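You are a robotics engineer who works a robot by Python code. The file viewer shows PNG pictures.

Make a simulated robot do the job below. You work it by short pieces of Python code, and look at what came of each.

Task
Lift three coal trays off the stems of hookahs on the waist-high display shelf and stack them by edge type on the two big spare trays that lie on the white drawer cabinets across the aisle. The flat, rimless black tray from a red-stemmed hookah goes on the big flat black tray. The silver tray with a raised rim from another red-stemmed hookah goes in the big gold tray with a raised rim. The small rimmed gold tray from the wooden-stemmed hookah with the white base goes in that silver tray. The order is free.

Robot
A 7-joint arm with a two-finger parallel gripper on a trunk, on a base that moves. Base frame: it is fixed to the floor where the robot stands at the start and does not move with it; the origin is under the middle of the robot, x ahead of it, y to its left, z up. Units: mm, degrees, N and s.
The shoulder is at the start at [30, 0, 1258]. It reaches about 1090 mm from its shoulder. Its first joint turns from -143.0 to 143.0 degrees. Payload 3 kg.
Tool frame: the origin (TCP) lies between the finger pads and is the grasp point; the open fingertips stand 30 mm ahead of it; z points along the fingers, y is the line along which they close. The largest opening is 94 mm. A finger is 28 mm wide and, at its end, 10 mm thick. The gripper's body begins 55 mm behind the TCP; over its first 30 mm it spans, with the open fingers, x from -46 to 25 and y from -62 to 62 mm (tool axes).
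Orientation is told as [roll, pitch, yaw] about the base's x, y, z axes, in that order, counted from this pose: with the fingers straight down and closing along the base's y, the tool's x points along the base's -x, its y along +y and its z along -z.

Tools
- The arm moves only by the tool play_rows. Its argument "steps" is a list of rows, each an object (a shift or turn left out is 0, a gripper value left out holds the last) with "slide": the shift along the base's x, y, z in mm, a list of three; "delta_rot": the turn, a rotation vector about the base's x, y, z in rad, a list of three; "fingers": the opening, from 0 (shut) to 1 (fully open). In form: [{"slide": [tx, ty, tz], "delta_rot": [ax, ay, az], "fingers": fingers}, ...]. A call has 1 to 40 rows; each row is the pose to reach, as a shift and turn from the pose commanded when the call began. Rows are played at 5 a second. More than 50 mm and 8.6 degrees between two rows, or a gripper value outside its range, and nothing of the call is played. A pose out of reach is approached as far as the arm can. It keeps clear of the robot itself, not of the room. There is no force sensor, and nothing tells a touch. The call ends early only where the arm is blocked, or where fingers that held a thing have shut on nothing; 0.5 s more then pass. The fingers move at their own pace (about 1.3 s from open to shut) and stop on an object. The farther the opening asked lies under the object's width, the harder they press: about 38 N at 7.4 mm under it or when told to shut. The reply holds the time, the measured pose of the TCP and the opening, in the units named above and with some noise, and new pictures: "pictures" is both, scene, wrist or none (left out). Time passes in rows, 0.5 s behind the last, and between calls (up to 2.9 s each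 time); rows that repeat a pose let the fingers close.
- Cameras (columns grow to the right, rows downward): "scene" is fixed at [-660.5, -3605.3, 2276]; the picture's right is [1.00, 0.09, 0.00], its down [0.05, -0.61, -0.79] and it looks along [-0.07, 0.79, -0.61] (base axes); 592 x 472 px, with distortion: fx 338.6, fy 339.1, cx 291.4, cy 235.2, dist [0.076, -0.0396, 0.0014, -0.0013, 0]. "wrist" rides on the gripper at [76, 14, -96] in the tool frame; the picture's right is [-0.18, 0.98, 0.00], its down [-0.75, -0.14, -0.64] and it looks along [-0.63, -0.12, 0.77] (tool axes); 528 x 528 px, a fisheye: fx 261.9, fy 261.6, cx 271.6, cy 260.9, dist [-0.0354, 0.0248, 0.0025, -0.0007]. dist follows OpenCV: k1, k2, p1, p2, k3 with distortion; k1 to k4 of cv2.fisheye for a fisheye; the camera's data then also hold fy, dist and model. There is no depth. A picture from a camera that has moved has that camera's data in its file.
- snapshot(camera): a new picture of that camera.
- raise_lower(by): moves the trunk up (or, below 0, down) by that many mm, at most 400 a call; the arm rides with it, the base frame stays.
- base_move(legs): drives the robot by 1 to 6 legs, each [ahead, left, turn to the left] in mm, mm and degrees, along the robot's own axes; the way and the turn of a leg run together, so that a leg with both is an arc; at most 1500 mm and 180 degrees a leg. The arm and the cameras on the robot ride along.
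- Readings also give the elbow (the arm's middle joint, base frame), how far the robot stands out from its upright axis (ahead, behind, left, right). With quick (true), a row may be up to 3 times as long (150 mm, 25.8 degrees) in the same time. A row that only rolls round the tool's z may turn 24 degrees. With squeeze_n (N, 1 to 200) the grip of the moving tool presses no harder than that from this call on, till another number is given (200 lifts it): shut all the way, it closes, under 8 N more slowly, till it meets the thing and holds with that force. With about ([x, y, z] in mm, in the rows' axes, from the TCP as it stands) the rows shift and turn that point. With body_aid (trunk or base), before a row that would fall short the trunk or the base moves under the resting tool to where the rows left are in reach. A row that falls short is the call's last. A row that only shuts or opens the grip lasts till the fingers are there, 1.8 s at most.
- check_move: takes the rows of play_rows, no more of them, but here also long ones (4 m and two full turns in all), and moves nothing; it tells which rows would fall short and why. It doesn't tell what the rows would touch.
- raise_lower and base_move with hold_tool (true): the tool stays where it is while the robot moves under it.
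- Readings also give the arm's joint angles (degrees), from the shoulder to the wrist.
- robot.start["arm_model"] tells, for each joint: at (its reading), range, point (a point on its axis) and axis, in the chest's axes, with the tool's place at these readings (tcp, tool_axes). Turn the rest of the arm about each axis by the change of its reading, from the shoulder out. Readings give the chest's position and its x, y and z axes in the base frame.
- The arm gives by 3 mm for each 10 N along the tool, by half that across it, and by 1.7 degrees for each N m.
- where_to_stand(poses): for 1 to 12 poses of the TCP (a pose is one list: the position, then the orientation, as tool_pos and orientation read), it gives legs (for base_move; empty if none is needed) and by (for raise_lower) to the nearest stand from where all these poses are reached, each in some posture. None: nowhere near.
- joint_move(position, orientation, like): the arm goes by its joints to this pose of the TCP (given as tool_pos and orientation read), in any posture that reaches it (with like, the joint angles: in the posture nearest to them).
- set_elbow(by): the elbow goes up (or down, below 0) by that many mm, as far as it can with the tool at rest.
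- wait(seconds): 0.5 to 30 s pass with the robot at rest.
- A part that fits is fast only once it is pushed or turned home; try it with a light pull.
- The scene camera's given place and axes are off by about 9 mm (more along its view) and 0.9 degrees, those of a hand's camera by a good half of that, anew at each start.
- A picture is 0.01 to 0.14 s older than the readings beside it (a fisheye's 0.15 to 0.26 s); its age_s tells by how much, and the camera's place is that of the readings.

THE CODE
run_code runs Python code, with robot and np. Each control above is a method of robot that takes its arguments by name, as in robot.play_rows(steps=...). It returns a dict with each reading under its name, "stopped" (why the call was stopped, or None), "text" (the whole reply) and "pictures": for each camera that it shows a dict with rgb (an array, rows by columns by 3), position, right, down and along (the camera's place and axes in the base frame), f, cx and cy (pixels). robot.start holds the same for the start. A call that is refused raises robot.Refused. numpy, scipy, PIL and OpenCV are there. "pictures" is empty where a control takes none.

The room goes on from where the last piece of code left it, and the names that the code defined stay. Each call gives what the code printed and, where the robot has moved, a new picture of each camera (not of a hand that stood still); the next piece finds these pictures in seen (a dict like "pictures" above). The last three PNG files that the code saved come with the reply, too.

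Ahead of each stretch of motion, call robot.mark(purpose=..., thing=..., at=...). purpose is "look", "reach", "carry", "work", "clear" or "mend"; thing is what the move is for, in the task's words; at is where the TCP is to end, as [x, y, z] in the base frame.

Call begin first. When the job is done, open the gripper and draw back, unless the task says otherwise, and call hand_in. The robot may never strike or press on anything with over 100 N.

Request:
begin()

```text
The code runs in /workdir/runs/start0.
time_s: 0.0
tool_pos: [500.4, -273.6, 1563.9]
orientation: [0.1, 0.0, 0.0]
width: 93.9
joint angles: [46.3, 11.8, -8.2, 6.2, 15.1, 39.2, -29.5]
elbow: [302.1, -157.1, 1767.4]
trunk travel left (down, up): [-350.0, 40.0]
robot x, y, heading: [2.1, -0.7, -0.1]
stands out: [569.0, 293.0, 271.0, 338.0]
chest position: [2.9, -1.0, 1342.4]
chest axes: [[1.0, 0.0, -0.0021], [0.0, 1.0, 0.0011], [0.0021, -0.0011, 1.0]]
at 0 s; pictures: scene, wrist
```

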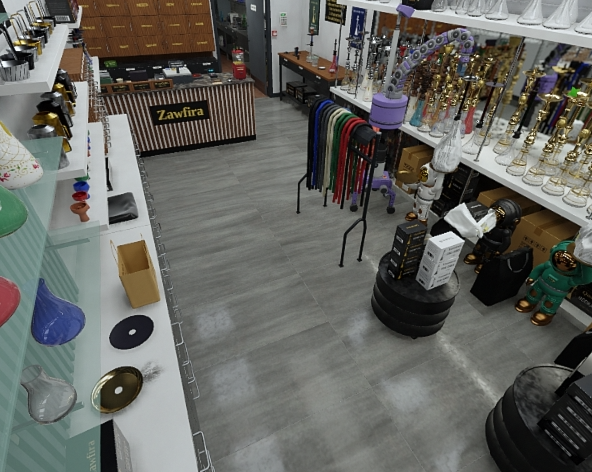

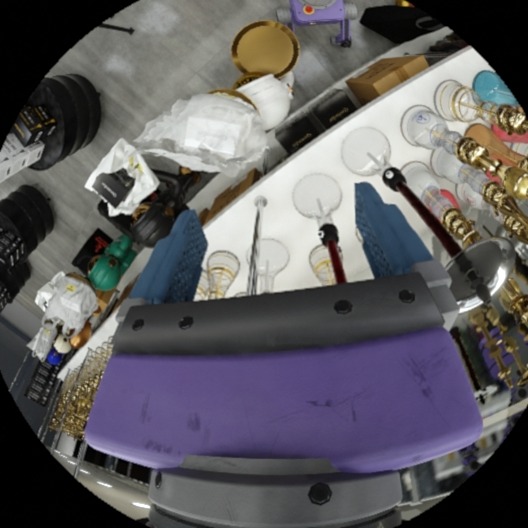

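```python
import numpy as np, cv2, json
from PIL import Image
s=robot.start
for k,v in s.items():
    if k!='pictures': print(k, v)
for c,p in s['pictures'].items():
    print(c,{k:(v if k!='rgb' else v.shape) for k,v in p.items()})
def crop(rgb,box,sc,name):
    im=Image.fromarray(rgb).crop(box); im=im.resize((int(im.width*sc),int(im.height*sc)),Image.LANCZOS); im.save(name)
crop(s['pictures']['scene']['rgb'],(300,0,592,240),4,'a.png')
crop(s['pictures']['wrist']['rgb'],(0,0,528,528),2,'b.png')
crop(s['pictures']['scene']['rgb'],(0,0,592,472),2,'c.png')
```

```text
stopped None
text time_s: 0.0
tool_pos: [500.4, -273.6, 1563.9]
orientation: [0.1, 0.0, 0.0]
width: 93.9
joint angles: [46.3, 11.8, -8.2, 6.2, 15.1, 39.2, -29.5]
elbow: [302.1, -157.1, 1767.4]
trunk travel left (down, up): [-350.0, 40.0]
robot x, y, heading: [2.1, -0.7, -0.1]
stands out: [569.0, 293.0, 271.0, 338.0]
chest position: [2.9, -1.0, 1342.4]
chest axes: [[1.0, 0.0, -0.0021], [0.0, 1.0, 0.0011], [0.0021, -0.0011, 1.0]]
time_s 0.0
tool_pos [500.4, -273.6, 1563.9]
orientation [0.1, 0.0, 0.0]
width 93.9
joint angles [46.3, 11.8, -8.2, 6.2, 15.1, 39.2, -29.5]
elbow [302.1, -157.1, 1767.4]
trunk travel left (down, up) [-350.0, 40.0]
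robot x, y, heading [2.1, -0.7, -0.1]
stands out [569.0, 293.0, 271.0, 338.0]
chest position [2.9, -1.0, 1342.4]
chest axes [[1.0, 0.0, -0.0021], [0.0, 1.0, 0.0011], [0.0021, -0.0011, 1.0]]
arm_model {'at': [46.27, 11.77, -8.18, 6.24, 15.07, 39.23, -29.51], 'range': [[-141.0, 141.0], [-24.0, 37.0], [-36.0, 36.0], [-17.0, 37.0], [-164.0, 164.0], [-39.0, 39.0], [-172.0, 172.0]], 'point': [[27.4, 1.4, -84.1], [55.4, -28.0, 130.3], [116.3, -77.9, 241.2], [297.5, -158.7, 425.4], [349.9, -188.3, 457.3], [492.7, -269.1, 419.8], [492.9, -269.2, 359.8]], 'axis': [[0.0021, -0.0011, -1.0], [2.1679, 2.0737, 0.0022], [1.1307, -1.1809, -1.152], [2.3258, 3.1222, -0.9178], [0.769, -0.4353, 0.4681], [1.4771, 2.6111, 0.0012], [0.0034, -0.0015, -1.0]], 'slides': [False, False, False, False, False, False, False], 'tcp': [493.3, -269.4, 224.8], 'tool_axes': [[-1.0, -0.0001, -0.0034], [-0.0001, 1.0, -0.0015], [0.0034, -0.0015, -1.0]]}
scene {'position': array([ -660.5, -3605.3,  2276. ]), 'right': array([0.996 , 0.0889, 0.    ]), 'down': array([ 0.0543, -0.6082, -0.7919]), 'along': array([-0.0704,  0.7888, -0.6106]), 'f': 338.6, 'cx': 291.4, 'cy': 235.2, 'fy': 339.1, 'dist': array([ 0.076 , -0.0396,  0.0014, -0.0013,  0.    ]), 'model': 'radial', 'age_s': 0.089, 'rgb': (472, 592, 3)}
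wrist {'position': array([ 424.1, -260.5, 1658.6]), 'right': array([1.830e-01, 9.831e-01, 4.000e-04]), 'down': array([ 0.7535, -0.1406,  0.6422]), 'along': array([ 0.6315, -0.1171, -0.7665]), 'f': 261.9, 'cx': 271.6, 'cy': 260.9, 'fy': 261.6, 'dist': array([-0.0354,  0.0248,  0.0025, -0.0007]), 'model': 'fisheye', 'age_s': 0.225, 'rgb': (528, 528, 3)}
at 0 s; pictures: a.png, b.png, c.png
```

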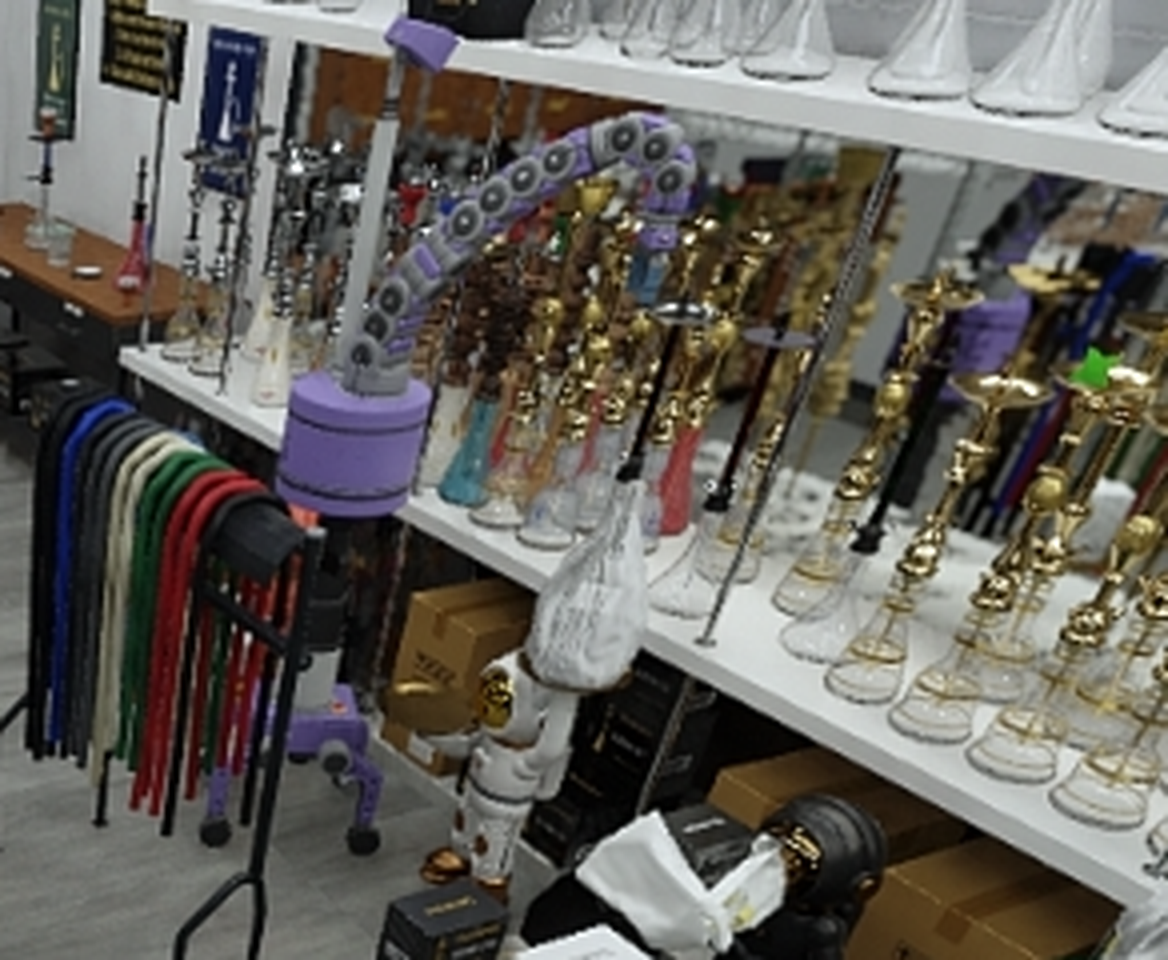

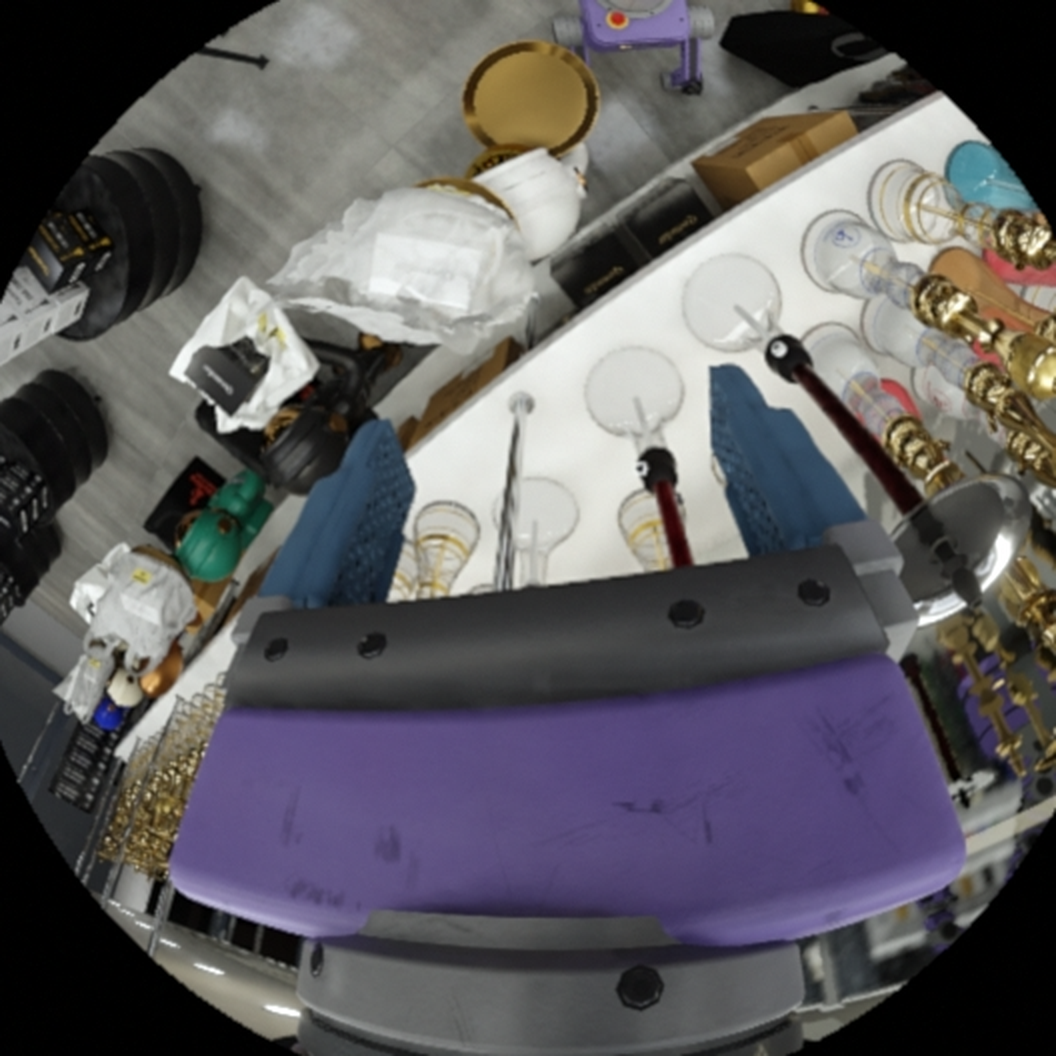

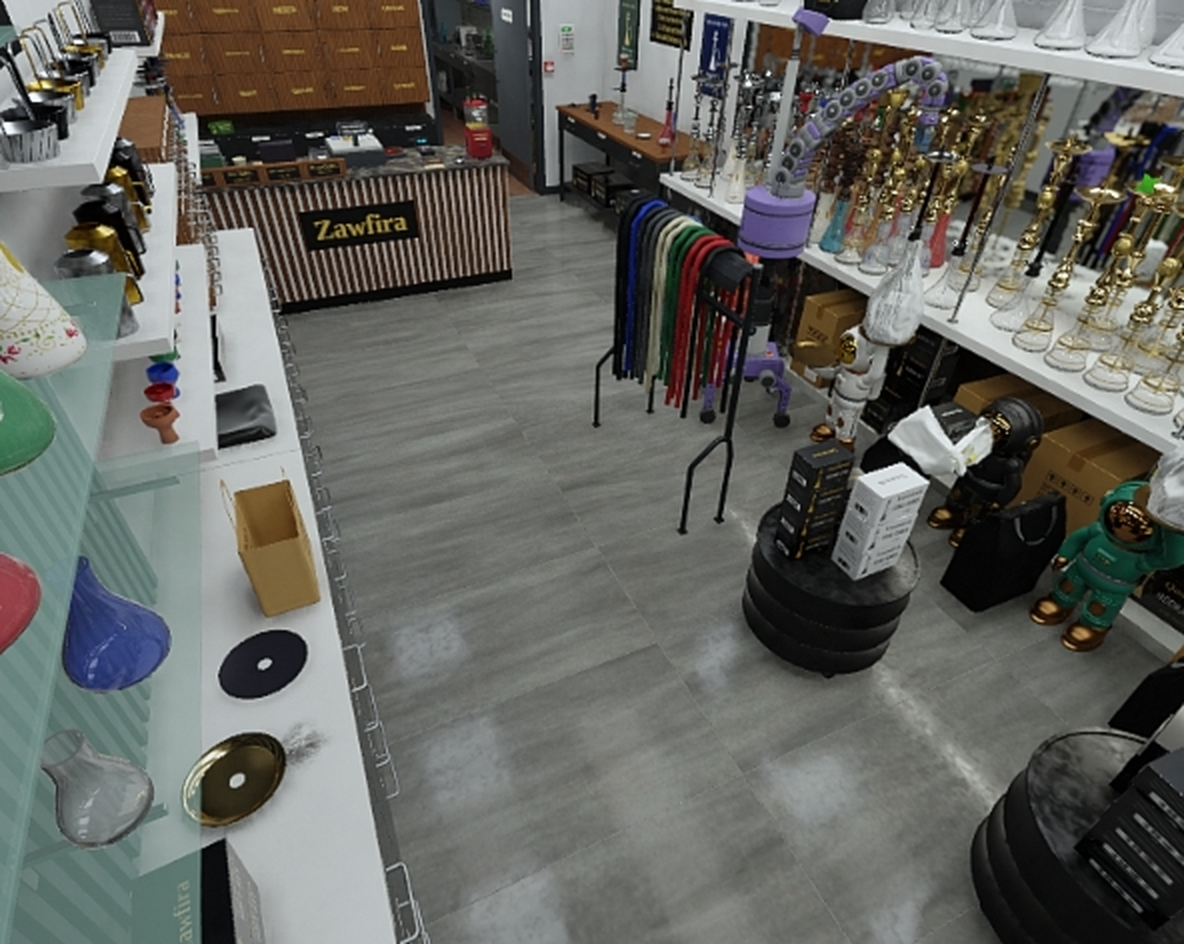

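```python
from scipy.spatial.transform import Rotation as Rot
def Kof(p): return np.array([[p['f'],0,p['cx']],[0,p['fy'],p['cy']],[0,0,1.]])
def Rof(p): return np.array([p['right'],p['down'],p['along']],float) # world->cam
def ray(p,u,v):
    pt=np.array([[[u,v]]],float)
    if p['model']=='fisheye':
        x=(u-p['cx'])/p['f']; y=(v-p['cy'])/p['fy']; td=np.hypot(x,y); k=p['dist']; t=td
        for i in range(30):
            f=t*(1+k[0]*t**2+k[1]*t**4+k[2]*t**6+k[3]*t**8)-td
            df=1+3*k[0]*t**2+5*k[1]*t**4+7*k[2]*t**6+9*k[3]*t**8
            t-=f/df
        d=np.array([x/max(td,1e-9)*np.sin(t),y/max(td,1e-9)*np.sin(t),np.cos(t)])
    else:
        n=cv2.undistortPointsIter(pt,Kof(p),np.array(p['dist'],float),None,None,(3,100,1e-9))[0,0]
        d=np.array([n[0],n[1],1.])
    d=Rof(p).T@d
    return d/np.linalg.norm(d)
def proj(p,X):
    X=np.atleast_2d(np.array(X,float)); c=(X-p['position'])@Rof(p).T
    if p['model']=='fisheye':
        r=np.hypot(c[:,0],c[:,1]); t=np.arctan2(r,c[:,2]); k=p['dist']
        td=t*(1+k[0]*t**2+k[1]*t**4+k[2]*t**6+k[3]*t**8)
        return np.c_[p['cx']+p['f']*td*c[:,0]/np.maximum(r,1e-9),p['cy']+p['fy']*td*c[:,1]/np.maximum(r,1e-9)]
    return cv2.projectPoints(c,np.zeros(3),np.zeros(3),Kof(p),np.array(p['dist'],float))[0][:,0]
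def onz(p,u,v,z):
    d=ray(p,u,v); o=np.array(p['position'],float); return o+d*(z-o[2])/d[2]
def tri(obs):
    A=np.zeros((3,3));b=np.zeros(3);L=[]
    for p,u,v in obs:
        d=ray(p,u,v);M=np.eye(3)-np.outer(d,d);o=np.array(p['position'],float);A+=M;b+=M@o;L.append((M,o))
    X=np.linalg.solve(A,b)
    return X,[round(float(np.linalg.norm(M@(X-o))),1) for M,o in L]
np.set_printoptions(precision=1,suppress=True)
S0=s['pictures']['scene'];W0=s['pictures']['wrist']
print('pole foot',tri([(S0,300+706/4,640/4),(W0,521/2,403/2)]))
print('black hub2',tri([(S0,300+718/4,497/4),(W0,656/2,467/2)]))
print('black hub1',tri([(S0,300+630/4,468/4),(W0,787/2,355/2)]))
print('silver tray',tri([(S0,300+682/4,314/4),(W0,955/2,560/2)]))
print('teal',tri([(S0,300+463/4,490/4),(W0,985/2,178/2)]))
print('blue logo base',tri([(S0,300+546/4,535/4),(W0,843/2,250/2)]))
for n,(u,v) in dict(rack1=(597/2,425/2),rack2=(651/2,411/2),rack3=(683/2,531/2),rack4=(720/2,520/2),counterR=(512/2,278/2),counterL=(285/2,313/2),tirebottom=(828/2,675/2),wheel1=(708/2,421/2),wheel2=(781/2,426/2),astro=(822/2,440/2)).items():
    print(n,onz(S0,u,v,0))
pics=[robot.snapshot(camera='scene') for i in range(1)]
print(pics[0].keys())
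```

```text
pole foot (array([ 841.9, -378.5,  816.5]), [4.3, 4.3])
black hub2 (array([ 837.4, -183.5, 1089.7]), [8.8, 8.8])
black hub1 (array([ 685.1,   -8. , 1100.3]), [5.9, 5.9])
silver tray (array([ 702. ,    7.6, 1447.5]), [7.1, 7.1])
teal (array([446.7, 535.2, 852.6]), [0.4, 0.4])
blue logo base (array([606.2, 216. , 843.9]), [3.0, 3.0])
rack1 [-877.4 -211.7    0. ]
rack2 [-555.  -27.    0.]
rack3 [ -388.1 -1107.      0. ]
rack4 [ -201.5 -1008.6     0. ]
counterR [-1772.1  1985.8     0. ]
counterL [-3381.2  1107.8     0. ]
tirebottom [  150.8 -1883.6     0. ]
wheel1 [-210.1 -109.3    0. ]
wheel2 [ 219.4 -126.4    0. ]
astro [ 433.1 -253.6    0. ]
dict_keys(['stopped', 'text', 'taken', 'pictures'])
at 0 s; pictures: none, as the robot has not moved
```

```python
def avg(cam,n=8):
    ps=[robot.snapshot(camera=cam)['pictures'][cam] for i in range(n)]
    p=dict(ps[-1]); p['rgb']=np.mean([q['rgb'].astype(float) for q in ps],0).round().astype(np.uint8)
    for k in ['position','right','down','along']: p[k]=np.mean([q[k] for q in ps],0)
    return p
S0=avg('scene',12);W0=avg('wrist',8)
print(robot.snapshot(camera='scene')['text'])
print(W0['position'],W0['along'])
def zoom(p,box,sc,name,marks=None,grid=True):
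    rgb=p['rgb'] if isinstance(p,dict) else p
    x0,y0,x1,y1=box
    im=cv2.resize(np.ascontiguousarray(rgb[y0:y1,x0:x1]),None,fx=sc,fy=sc,interpolation=cv2.INTER_CUBIC)
    f=lambda u,v:(int(round((u-x0+.5)*sc-.5)),int(round((v-y0+.5)*sc-.5)))
    if grid:
        st=10 if sc>=5 else (20 if sc>=3 else 50)
        for u in range((x0//st+1)*st,x1,st):
            a=f(u,y0);cv2.line(im,(a[0],0),(a[0],8),(0,255,255),1);cv2.putText(im,str(u),(a[0]-12,20),0,.38,(0,255,255),1)
        for v in range((y0//st+1)*st,y1,st):
            a=f(x0,v);cv2.line(im,(0,a[1]),(8,a[1]),(0,255,255),1);cv2.putText(im,str(v),(10,a[1]+4),0,.38,(0,255,255),1)
    if marks is not None:
        for u,v in marks:
            if abs(u)<5000 and abs(v)<5000: cv2.circle(im,f(u,v),1,(0,255,0),-1)
    Image.fromarray(im).save(name)
zoom(S0,(320,10,440,140),9,'a.png')
zoom(S0,(410,30,530,170),8,'b.png')
zoom(S0,(70,230,220,440),5,'c.png')
```

```text
taken
[ 424.1 -260.5 1658.6] [ 0.6 -0.1 -0.8]
at 0 s; pictures: a.png, b.png, c.png
```

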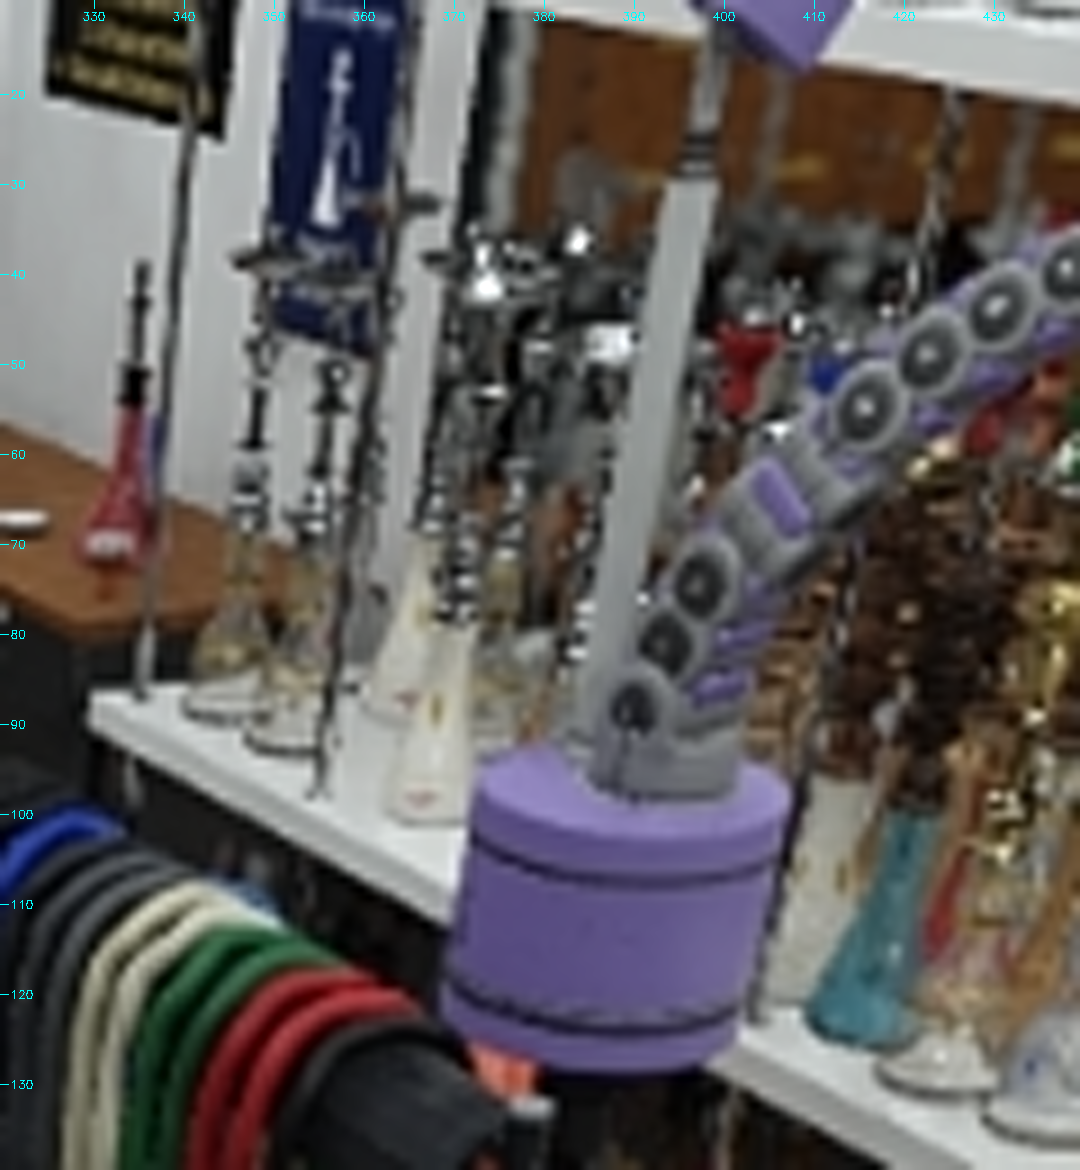

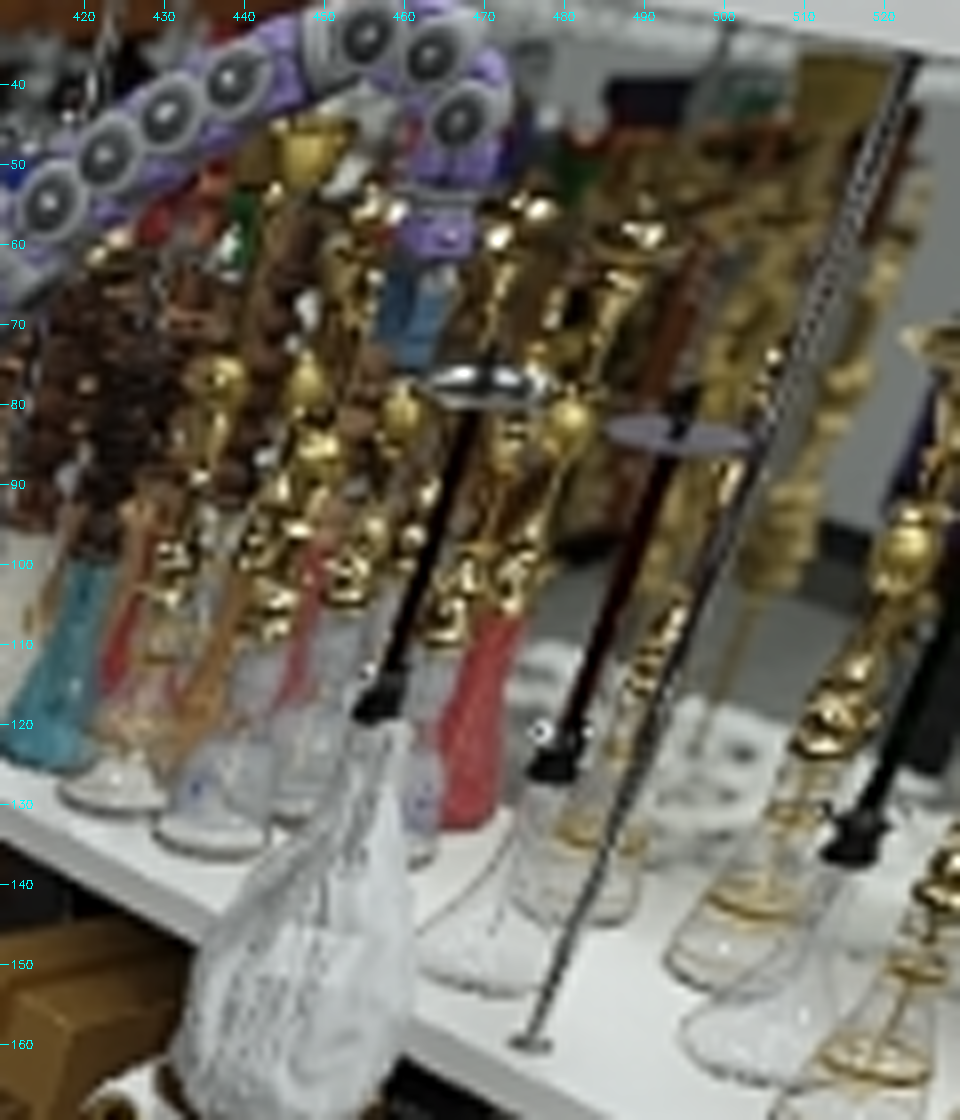

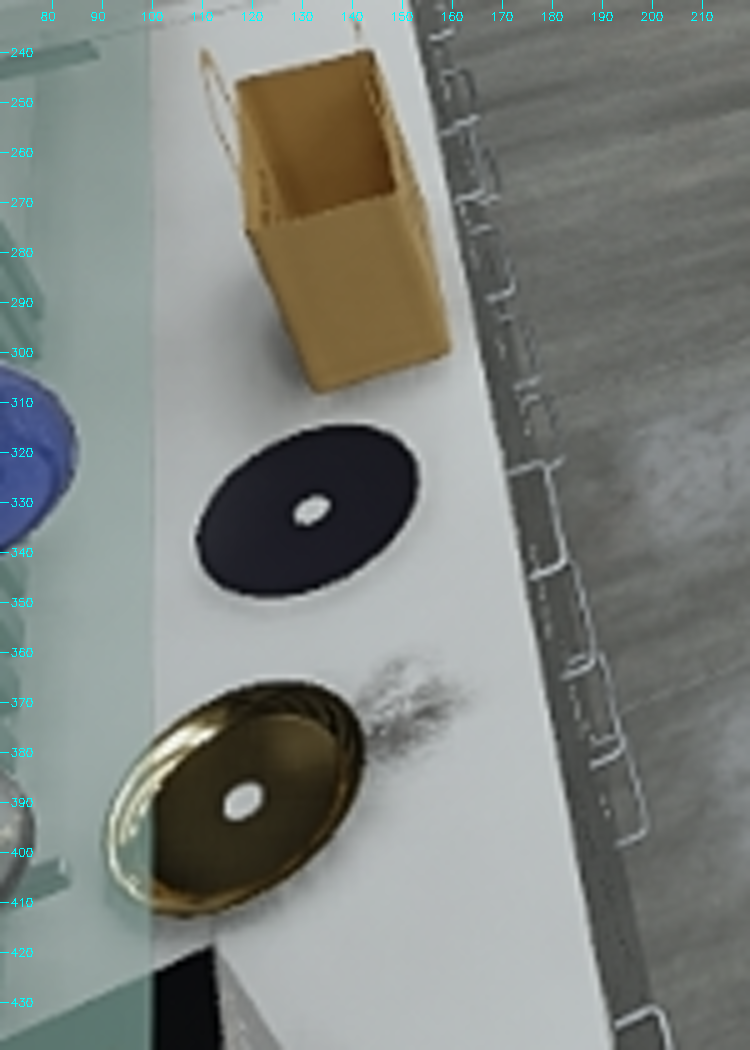

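```python
for n,(u,v) in dict(edge0=(329.5,87),edge1=(400,125.5),edge2=(437,144),edge3=(459,157.5),edge4=(590,226),pole0=(335,86.5),pole1=(354.5,97.5),pole2=(403.5,122.5),pole3=(475.6,160),white=(411,120),teal=(415.5,123),goldc=(424,128),logo=(436,133.5),red2=(470,149.5),blk3=(503.5,159)).items():
    print(n,onz(S0,u,v,815))
for (u,v) in [(940/2,93/2),(700/2,236/2),(410/2,452/2)]: print('wrist edge',onz(W0,u,v,815))
for (u,v) in [(732/2,302/2),(634/2,392/2),(536/2,515/2),(521/2,403/2)]: print('wrist base',onz(W0,u,v,825))
for z in (700,800,900,1000):
    print(z,[onz(S0,u,v,z) for u,v in [(132,331.5),(118.3,390),(152,232),(194,440),(127,114)]])
print(proj(S0,[s['tool_pos'],[0,0,0],[30,0,1258]]))
zoom(W0,(330,20,528,330),4,'a.png')
zoom(W0,(150,0,400,200),5,'b.png')
zoom(S0,(280,80,480,290),5,'c.png')
```

```text
edge0 [-567.3 2172.6  815. ]
edge1 [272.4 531.6 815. ]
edge2 [571.2  -0.8 815. ]
edge3 [ 701.6 -325.4  815. ]
edge4 [ 1274.4 -1418.9   815. ]
pole0 [-480.1 2208.   815. ]
pole1 [-203.5 1635.9  815. ]
pole2 [330.1 636.8 815. ]
pole3 [ 840.7 -372.4  815. ]
white [435.2 730.6 815. ]
teal [469.4 627.6 815. ]
goldc [534.9 465.1 815. ]
logo [631.1 299.6 815. ]
red2 [ 865.6 -123.8  815. ]
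blk3 [1108.4 -331.9  815. ]
wrist edge [301.7 453.1 815. ]
wrist edge [578.  -33.5 815. ]
wrist edge [ 897.5 -611.4  815. ]
wrist base [695.6  11.5 825. ]
wrist base [ 845.5 -175.1  825. ]
wrist base [1090.2 -399.1  825. ]
wrist base [ 833.1 -376.2  825. ]
700 [array([-1636.4, -2507. ,   700. ]), array([-1546.9, -2826.7,   700. ]), array([-1903.7, -1623.1,   700. ]), array([-1124.7, -3009.3,   700. ]), array([-3319.2,   932.9,   700. ])]
800 [array([-1574.5, -2576.7,   800. ]), array([-1490.7, -2876.1,   800. ]), array([-1824.8, -1748.8,   800. ]), array([-1095.3, -3047.1,   800. ]), array([-3150.5,   644.9,   800. ])]
900 [array([-1512.5, -2646.4,   900. ]), array([-1434.4, -2925.5,   900. ]), array([-1745.9, -1874.6,   900. ]), array([-1065.8, -3084.9,   900. ]), array([-2981.8,   357. ,   900. ])]
1000 [array([-1450.6, -2716.1,  1000. ]), array([-1378.2, -2974.9,  1000. ]), array([-1667. , -2000.4,  1000. ]), array([-1036.4, -3122.7,  1000. ]), array([-2813.1,    69. ,  1000. ])]
[[460.1  72.4]
 [370.8 206.4]
 [392.6  99.5]]
at 0 s; pictures: a.png, b.png, c.png
```

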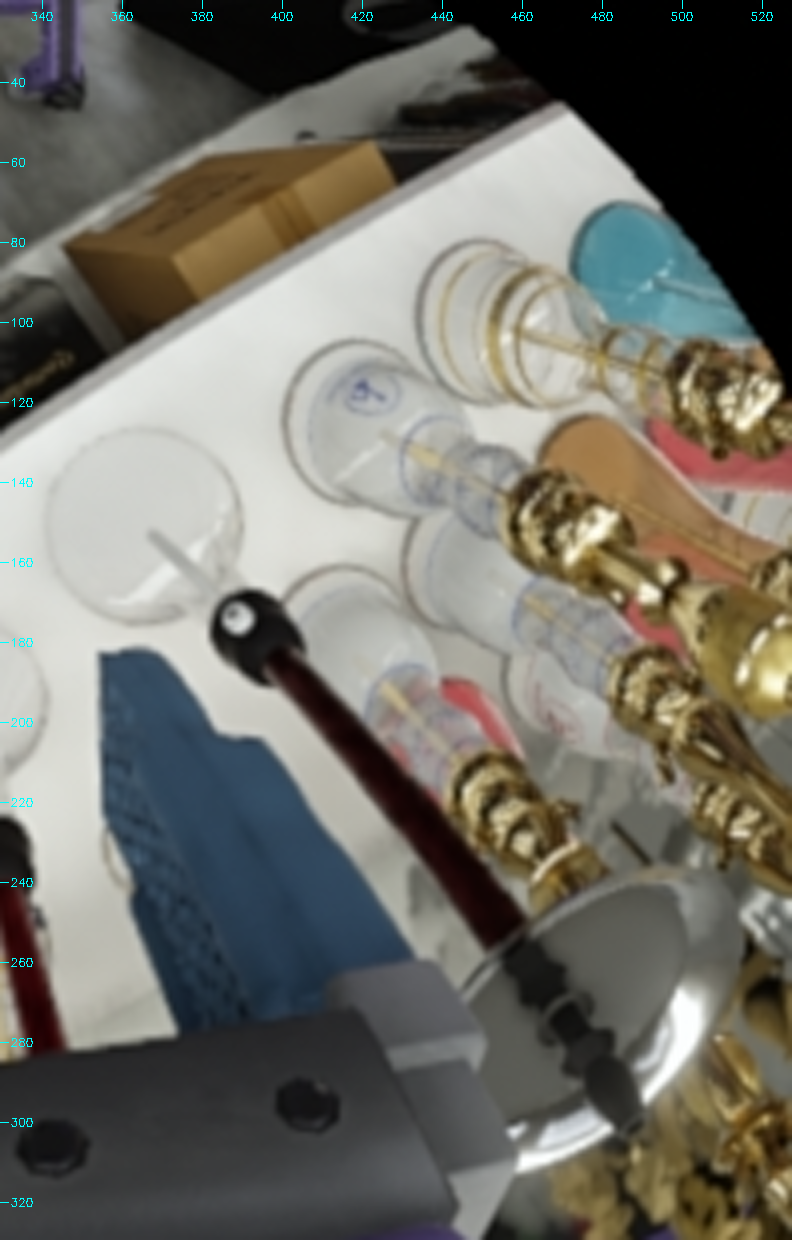

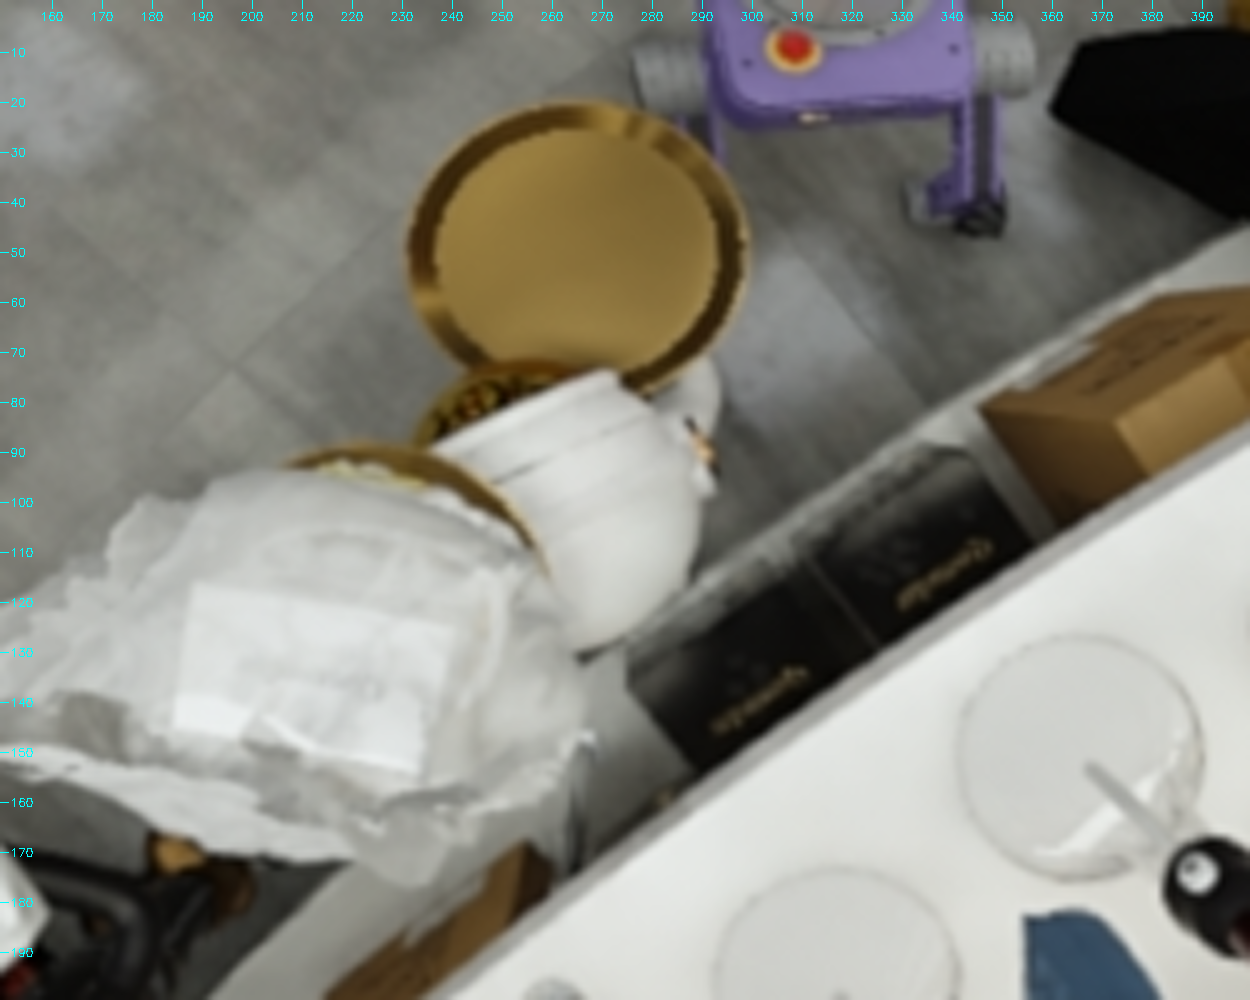

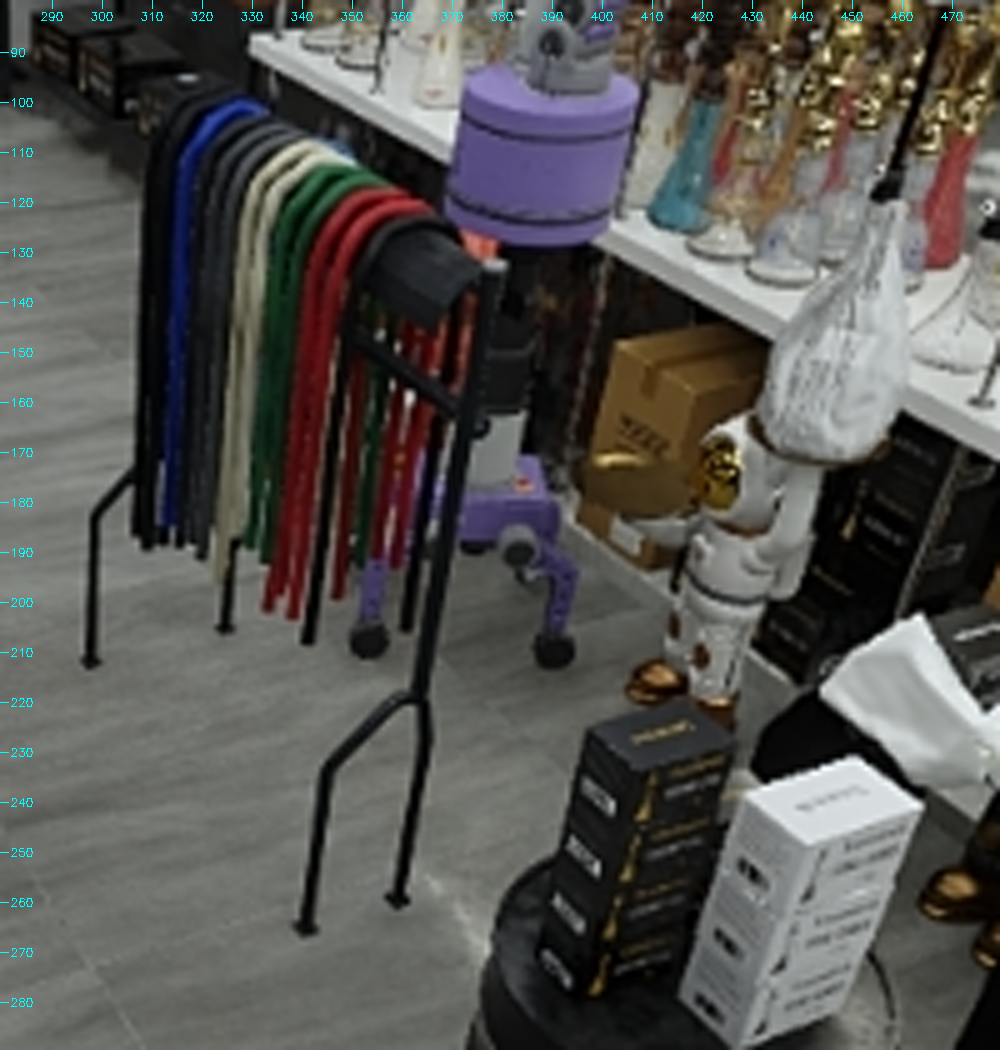

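```python
zoom(W0,(430,225,528,325),11,'a.png')
zoom(S0,(450,60,515,100),16,'b.png')
zoom(S0,(82,355,152,422),15,'c.png')
R0=np.diag([-1.,1,-1])
def R_of(o): return Rot.from_euler('xyz',o,degrees=True).as_matrix()@R0
def o_of(R): return Rot.from_matrix(R@R0.T).as_euler('xyz',degrees=True)
def Rgrip(head,pitch,yup=True):
    h=np.radians(head);p=np.radians(pitch)
    z=np.array([np.cos(h)*np.cos(p),np.sin(h)*np.cos(p),-np.sin(p)])
    y=np.array([np.cos(h)*np.sin(p),np.sin(h)*np.sin(p),np.cos(p)])
    if not yup:y=-y
    return np.c_[np.cross(y,z),y,z]
for pos,h,p in [([610,8,1455],0,40),([610,8,1530],0,40),([520,0,1530],0,40),([610,8,1455],0,20),([760,-160,1450],-12,0),([760,-160,1520],-12,0)]:
  for yup in (True,False):
    r=robot.where_to_stand(poses=[list(pos)+list(o_of(Rgrip(h,p,yup)))])
    print(pos,h,p,yup,r['text'])
```

```text
[610, 8, 1455] 0 40 True legs: []
by: 0.0
[610, 8, 1455] 0 40 False legs: []
by: 0.0
[610, 8, 1530] 0 40 True legs: []
by: 0.0
[610, 8, 1530] 0 40 False legs: []
by: 0.0
[520, 0, 1530] 0 40 True legs: []
by: 0.0
[520, 0, 1530] 0 40 False legs: []
by: 0.0
[610, 8, 1455] 0 20 True legs: []
by: 0.0
[610, 8, 1455] 0 20 False legs: []
by: 0.0
[760, -160, 1450] -12 0 True legs: []
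by: 0.0
[760, -160, 1450] -12 0 False legs: []
by: 0.0
[760, -160, 1520] -12 0 True legs: []
by: 0.0
[760, -160, 1520] -12 0 False legs: []
by: 0.0
at 0 s; pictures: scene, wrist, a.png, b.png, c.png
```

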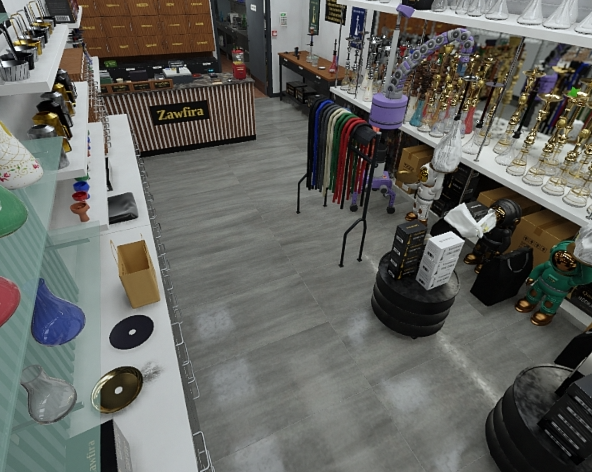

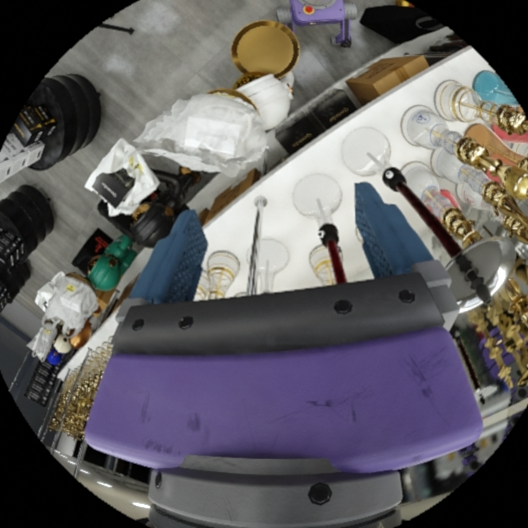

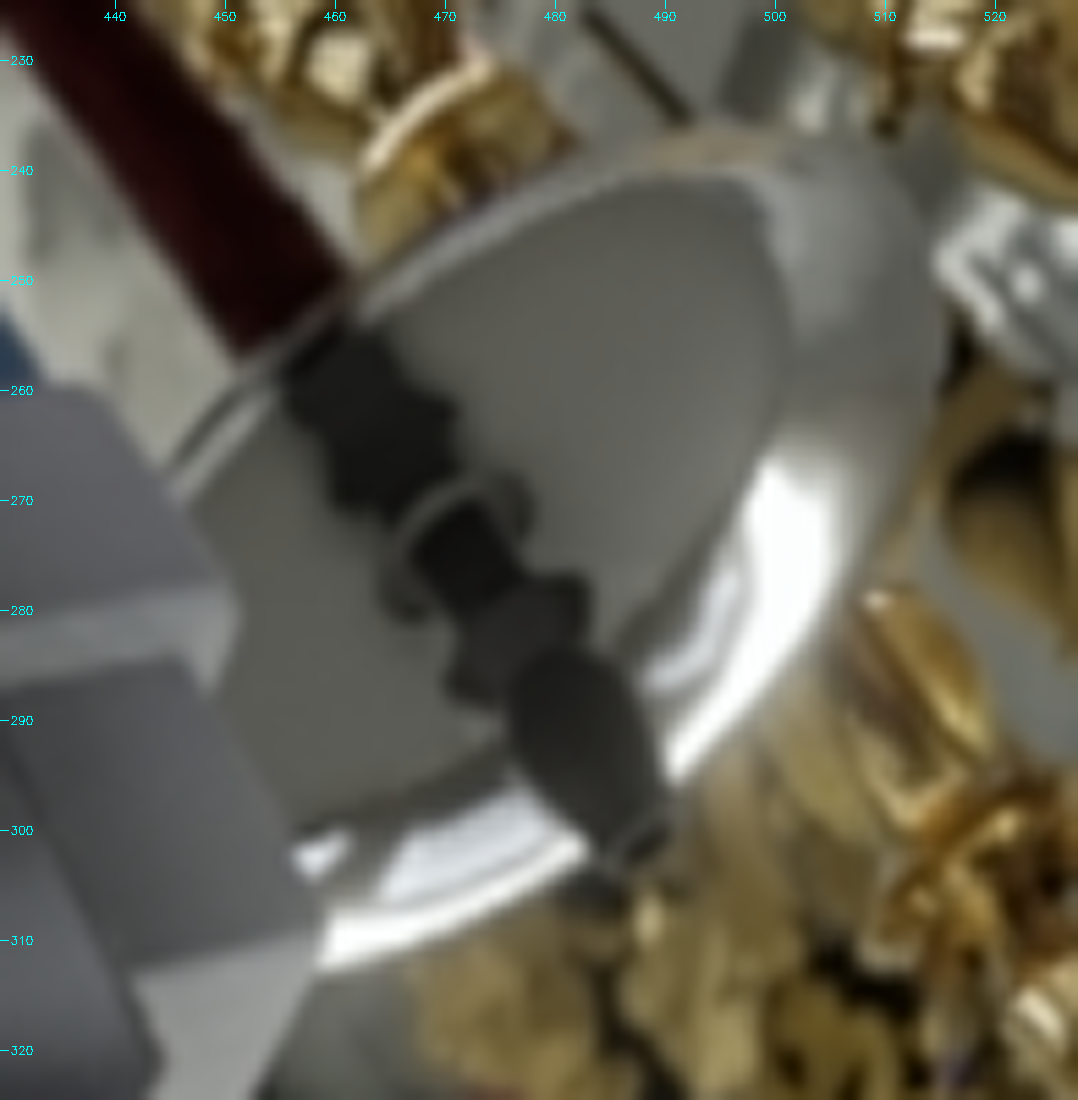

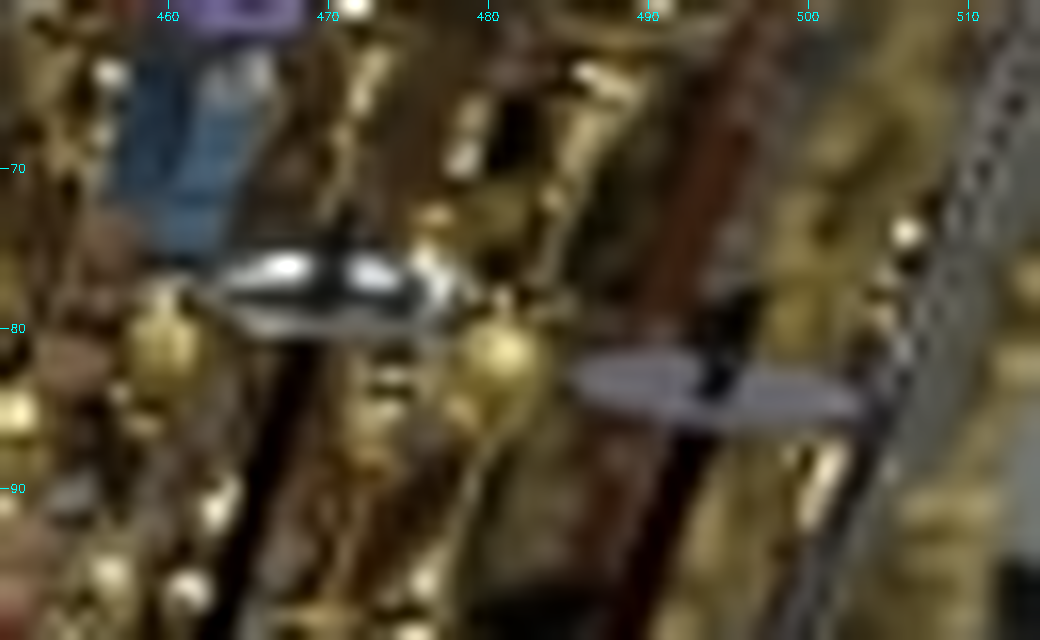

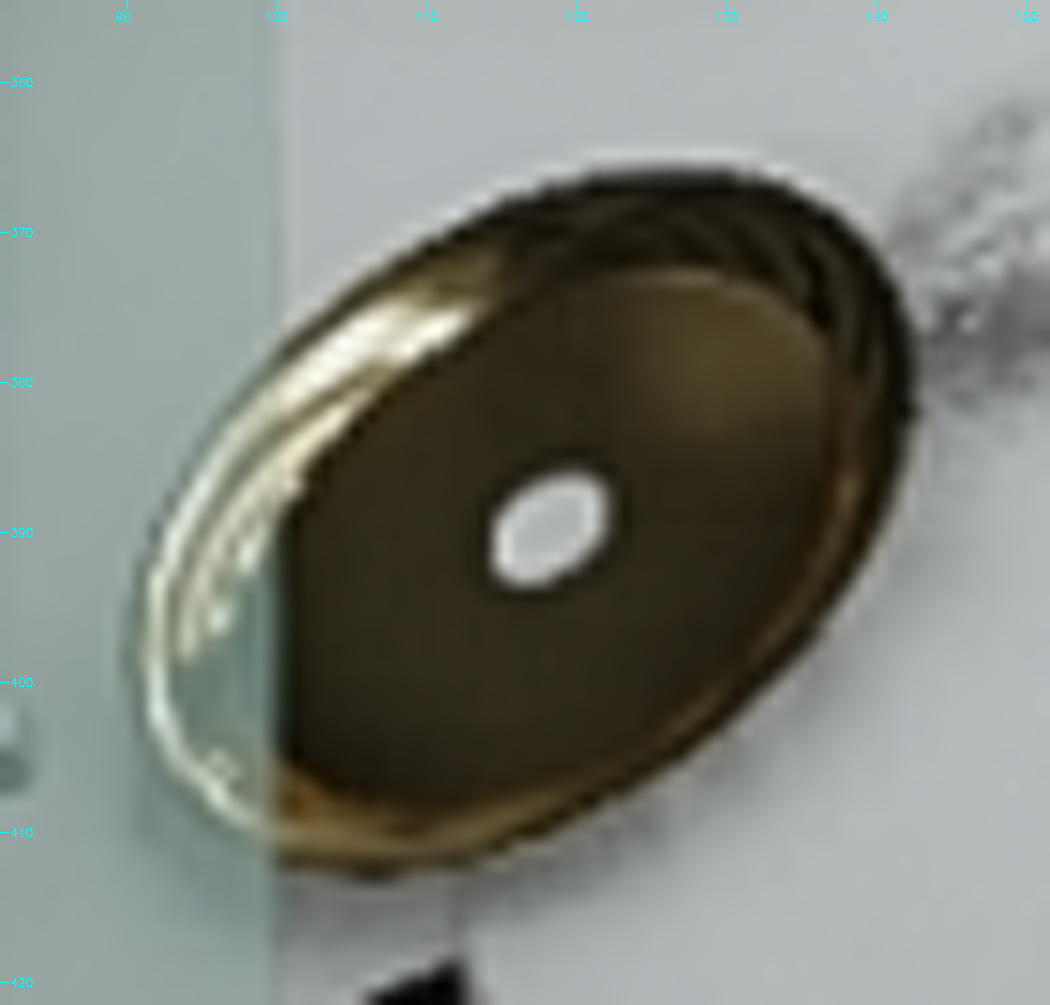

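```python
from scipy.optimize import least_squares
def circ(c,r,n=360,nrm=(0,0,1)):
    nrm=np.array(nrm,float);nrm/=np.linalg.norm(nrm)
    e1=np.cross([0,1,0],nrm);e1/=np.linalg.norm(e1);e2=np.cross(nrm,e1)
    t=np.linspace(0,2*np.pi,n,endpoint=False)
    return np.array(c)+r*(np.outer(np.cos(t),e1)+np.outer(np.sin(t),e2))
def cres(p,pts,c,r,nrm=(0,0,1)):
    q=proj(p,circ(c,r,720,nrm));out=[]
    for pt in np.array(pts,float):
        i=np.argmin(((q-pt)**2).sum(1));t=q[(i+1)%len(q)]-q[i-1];t/=np.linalg.norm(t)+1e-12
        d=pt-q[i];out.append(t[0]*d[1]-t[1]*d[0])
    return np.array(out)
def fitz(p,pts,z):
    P=np.array([onz(p,u,v,z) for u,v in pts])[:,:2]
    A=np.c_[2*P,np.ones(len(P))];sol=np.linalg.lstsq(A,(P**2).sum(1),rcond=None)[0]
    r=np.sqrt(sol[2]+sol[0]**2+sol[1]**2)
    f=least_squares(lambda x:cres(p,pts,[x[0],x[1],z],x[2]),[sol[0],sol[1],r],diff_step=1e-4)
    return f.x,np.abs(f.fun).max().round(2)
def zp(box,sc,pts): return [((x+.5)/sc-.5+box[0],(y+.5)/sc-.5+box[1]) for x,y in pts]
rim0=zp((430,225),11,[(170,455),(240,365),(345,280),(460,205),(570,155),(720,123),(870,150),(930,230),(945,330),(900,500),(835,630),(700,785),(580,872),(450,935),(325,972)])
flo0=zp((430,225),11,[(200,500),(380,310),(520,225),(660,178),(745,190),(780,270),(785,370),(755,470),(690,590),(500,745),(400,795),(300,825)])
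hol0=zp((430,225),11,[(380,595),(400,540),(450,490),(505,475),(530,505),(410,620)])
for z in (1430,1445,1460): print(z,fitz(W0,rim0,z),fitz(W0,flo0,z),fitz(W0,hol0,z))
tip=zp((430,225),11,[(640,850)])[0]
d=ray(W0,*tip);o=W0['position'];t=np.linalg.norm(np.array([696,10])-o[:2])/np.linalg.norm(d[:2]);print('tip',o+t*d)
rimG=zp((82,355),15,[(130,650),(170,490),(280,350),(430,240),(560,182),(680,168),(800,197),(885,280),(915,390),(880,540),(780,680),(640,795),(500,860),(370,880),(230,840),(155,760)])
floG=zp((82,355),15,[(290,500),(380,395),(520,300),(650,268),(760,290),(830,360),(835,480),(780,600),(660,725),(520,800),(400,812),(290,770)])
for z in (800,820,900,920): print(z,fitz(S0,rimG,z),fitz(S0,floG,z))
AM=s['arm_model']
def fk(q):
    T=np.eye(4);pts=[]
    for i in range(7):
        ax=np.array(AM['axis'][i]);pt=np.array(AM['point'][i])
        pts.append(T[:3,:3]@pt+T[:3,3])
        R=Rot.from_rotvec(ax*np.radians(q[i]-AM['at'][i])).as_matrix()
        Ti=np.eye(4);Ti[:3,:3]=R;Ti[:3,3]=pt-R@pt;T=T@Ti
    return np.array(pts),T[:3,:3]@np.array(AM['tcp'])+T[:3,3],T[:3,:3]@np.array(AM['tool_axes']).T
print(fk([0]*7))
# upper shelf
for u,v in [(523,37),(425,19)]:
    d=ray(S0,u,v);o=S0['position']
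    P=np.array([840.7,-372.4]) if u>500 else np.array([330.1,636.8])
    t=np.linalg.norm(P-o[:2])/np.linalg.norm(d[:2]);print(o+t*d)
A=np.array([np.cos(np.radians(28)),np.sin(np.radians(28)),0]);B=np.array([-A[1],A[0],0])
for u,v in [(523,36.5),(425,18.5),(590,47),(523,27),(590,37.5)]:
    d=ray(S0,u,v);o=S0['position'];t=(490-o@A)/(d@A);print('upper edge',o+t*d)
```

```text
1430 (array([712.6,  16.8,  90.1]), np.float64(1.84)) (array([692.1,   5.4,  59.9]), np.float64(1.4)) (array([695.5,   1.4,  13.7]), np.float64(0.13))
1445 (array([693.6,  -1.4,  84.2]), np.float64(1.84)) (array([674.5, -12.1,  55.9]), np.float64(1.4)) (array([677.7, -15.8,  12.8]), np.float64(0.13))
1460 (array([674.7, -19.6,  78.3]), np.float64(1.84)) (array([656.9, -29.5,  52. ]), np.float64(1.4)) (array([659.8, -33. ,  11.9]), np.float64(0.13))
tip [ 701.3    4.6 1483.3]
800 (array([-1500.7, -2868.3,   105.4]), np.float64(0.57)) (array([-1492.5, -2875.6,    80.3]), np.float64(0.29))
820 (array([-1489.3, -2878.3,   104. ]), np.float64(0.57)) (array([-1481.2, -2885.5,    79.2]), np.float64(0.29))
900 (array([-1443.8, -2918.3,    98.3]), np.float64(0.57)) (array([-1436.1, -2925. ,    74.8]), np.float64(0.29))
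920 (array([-1432.4, -2928.3,    96.9]), np.float64(0.57)) (array([-1424.8, -2934.9,    73.7]), np.float64(0.29))
(array([[ 27.4,   1.4, -84.1],
       [ 68. ,   1.7, 130.3],
       [ 67.7,  11.5, 265.9],
       [111.2,  11.7, 533.2],
       [111. ,  11.9, 601.3],
       [220.7,  11.9, 728.9],
       [220.5,  12. , 788.9]]), array([220.3,  12.1, 923.9]), array([[ 1., -0., -0.],
       [ 0.,  1.,  0.],
       [ 0., -0.,  1.]]))
[ 854.3 -378.8 1840.3]
[ 326.2  637.7 1858.5]
upper edge [ 807.7 -475.3 1856.6]
upper edge [ 291.9  494.7 1876.6]
upper edge [1039.2 -910.7 1860.6]
upper edge [ 794.7 -450.9 1914.7]
upper edge [1027.1 -888.  1911.4]
at 0 s; pictures: none, as the robot has not moved
```

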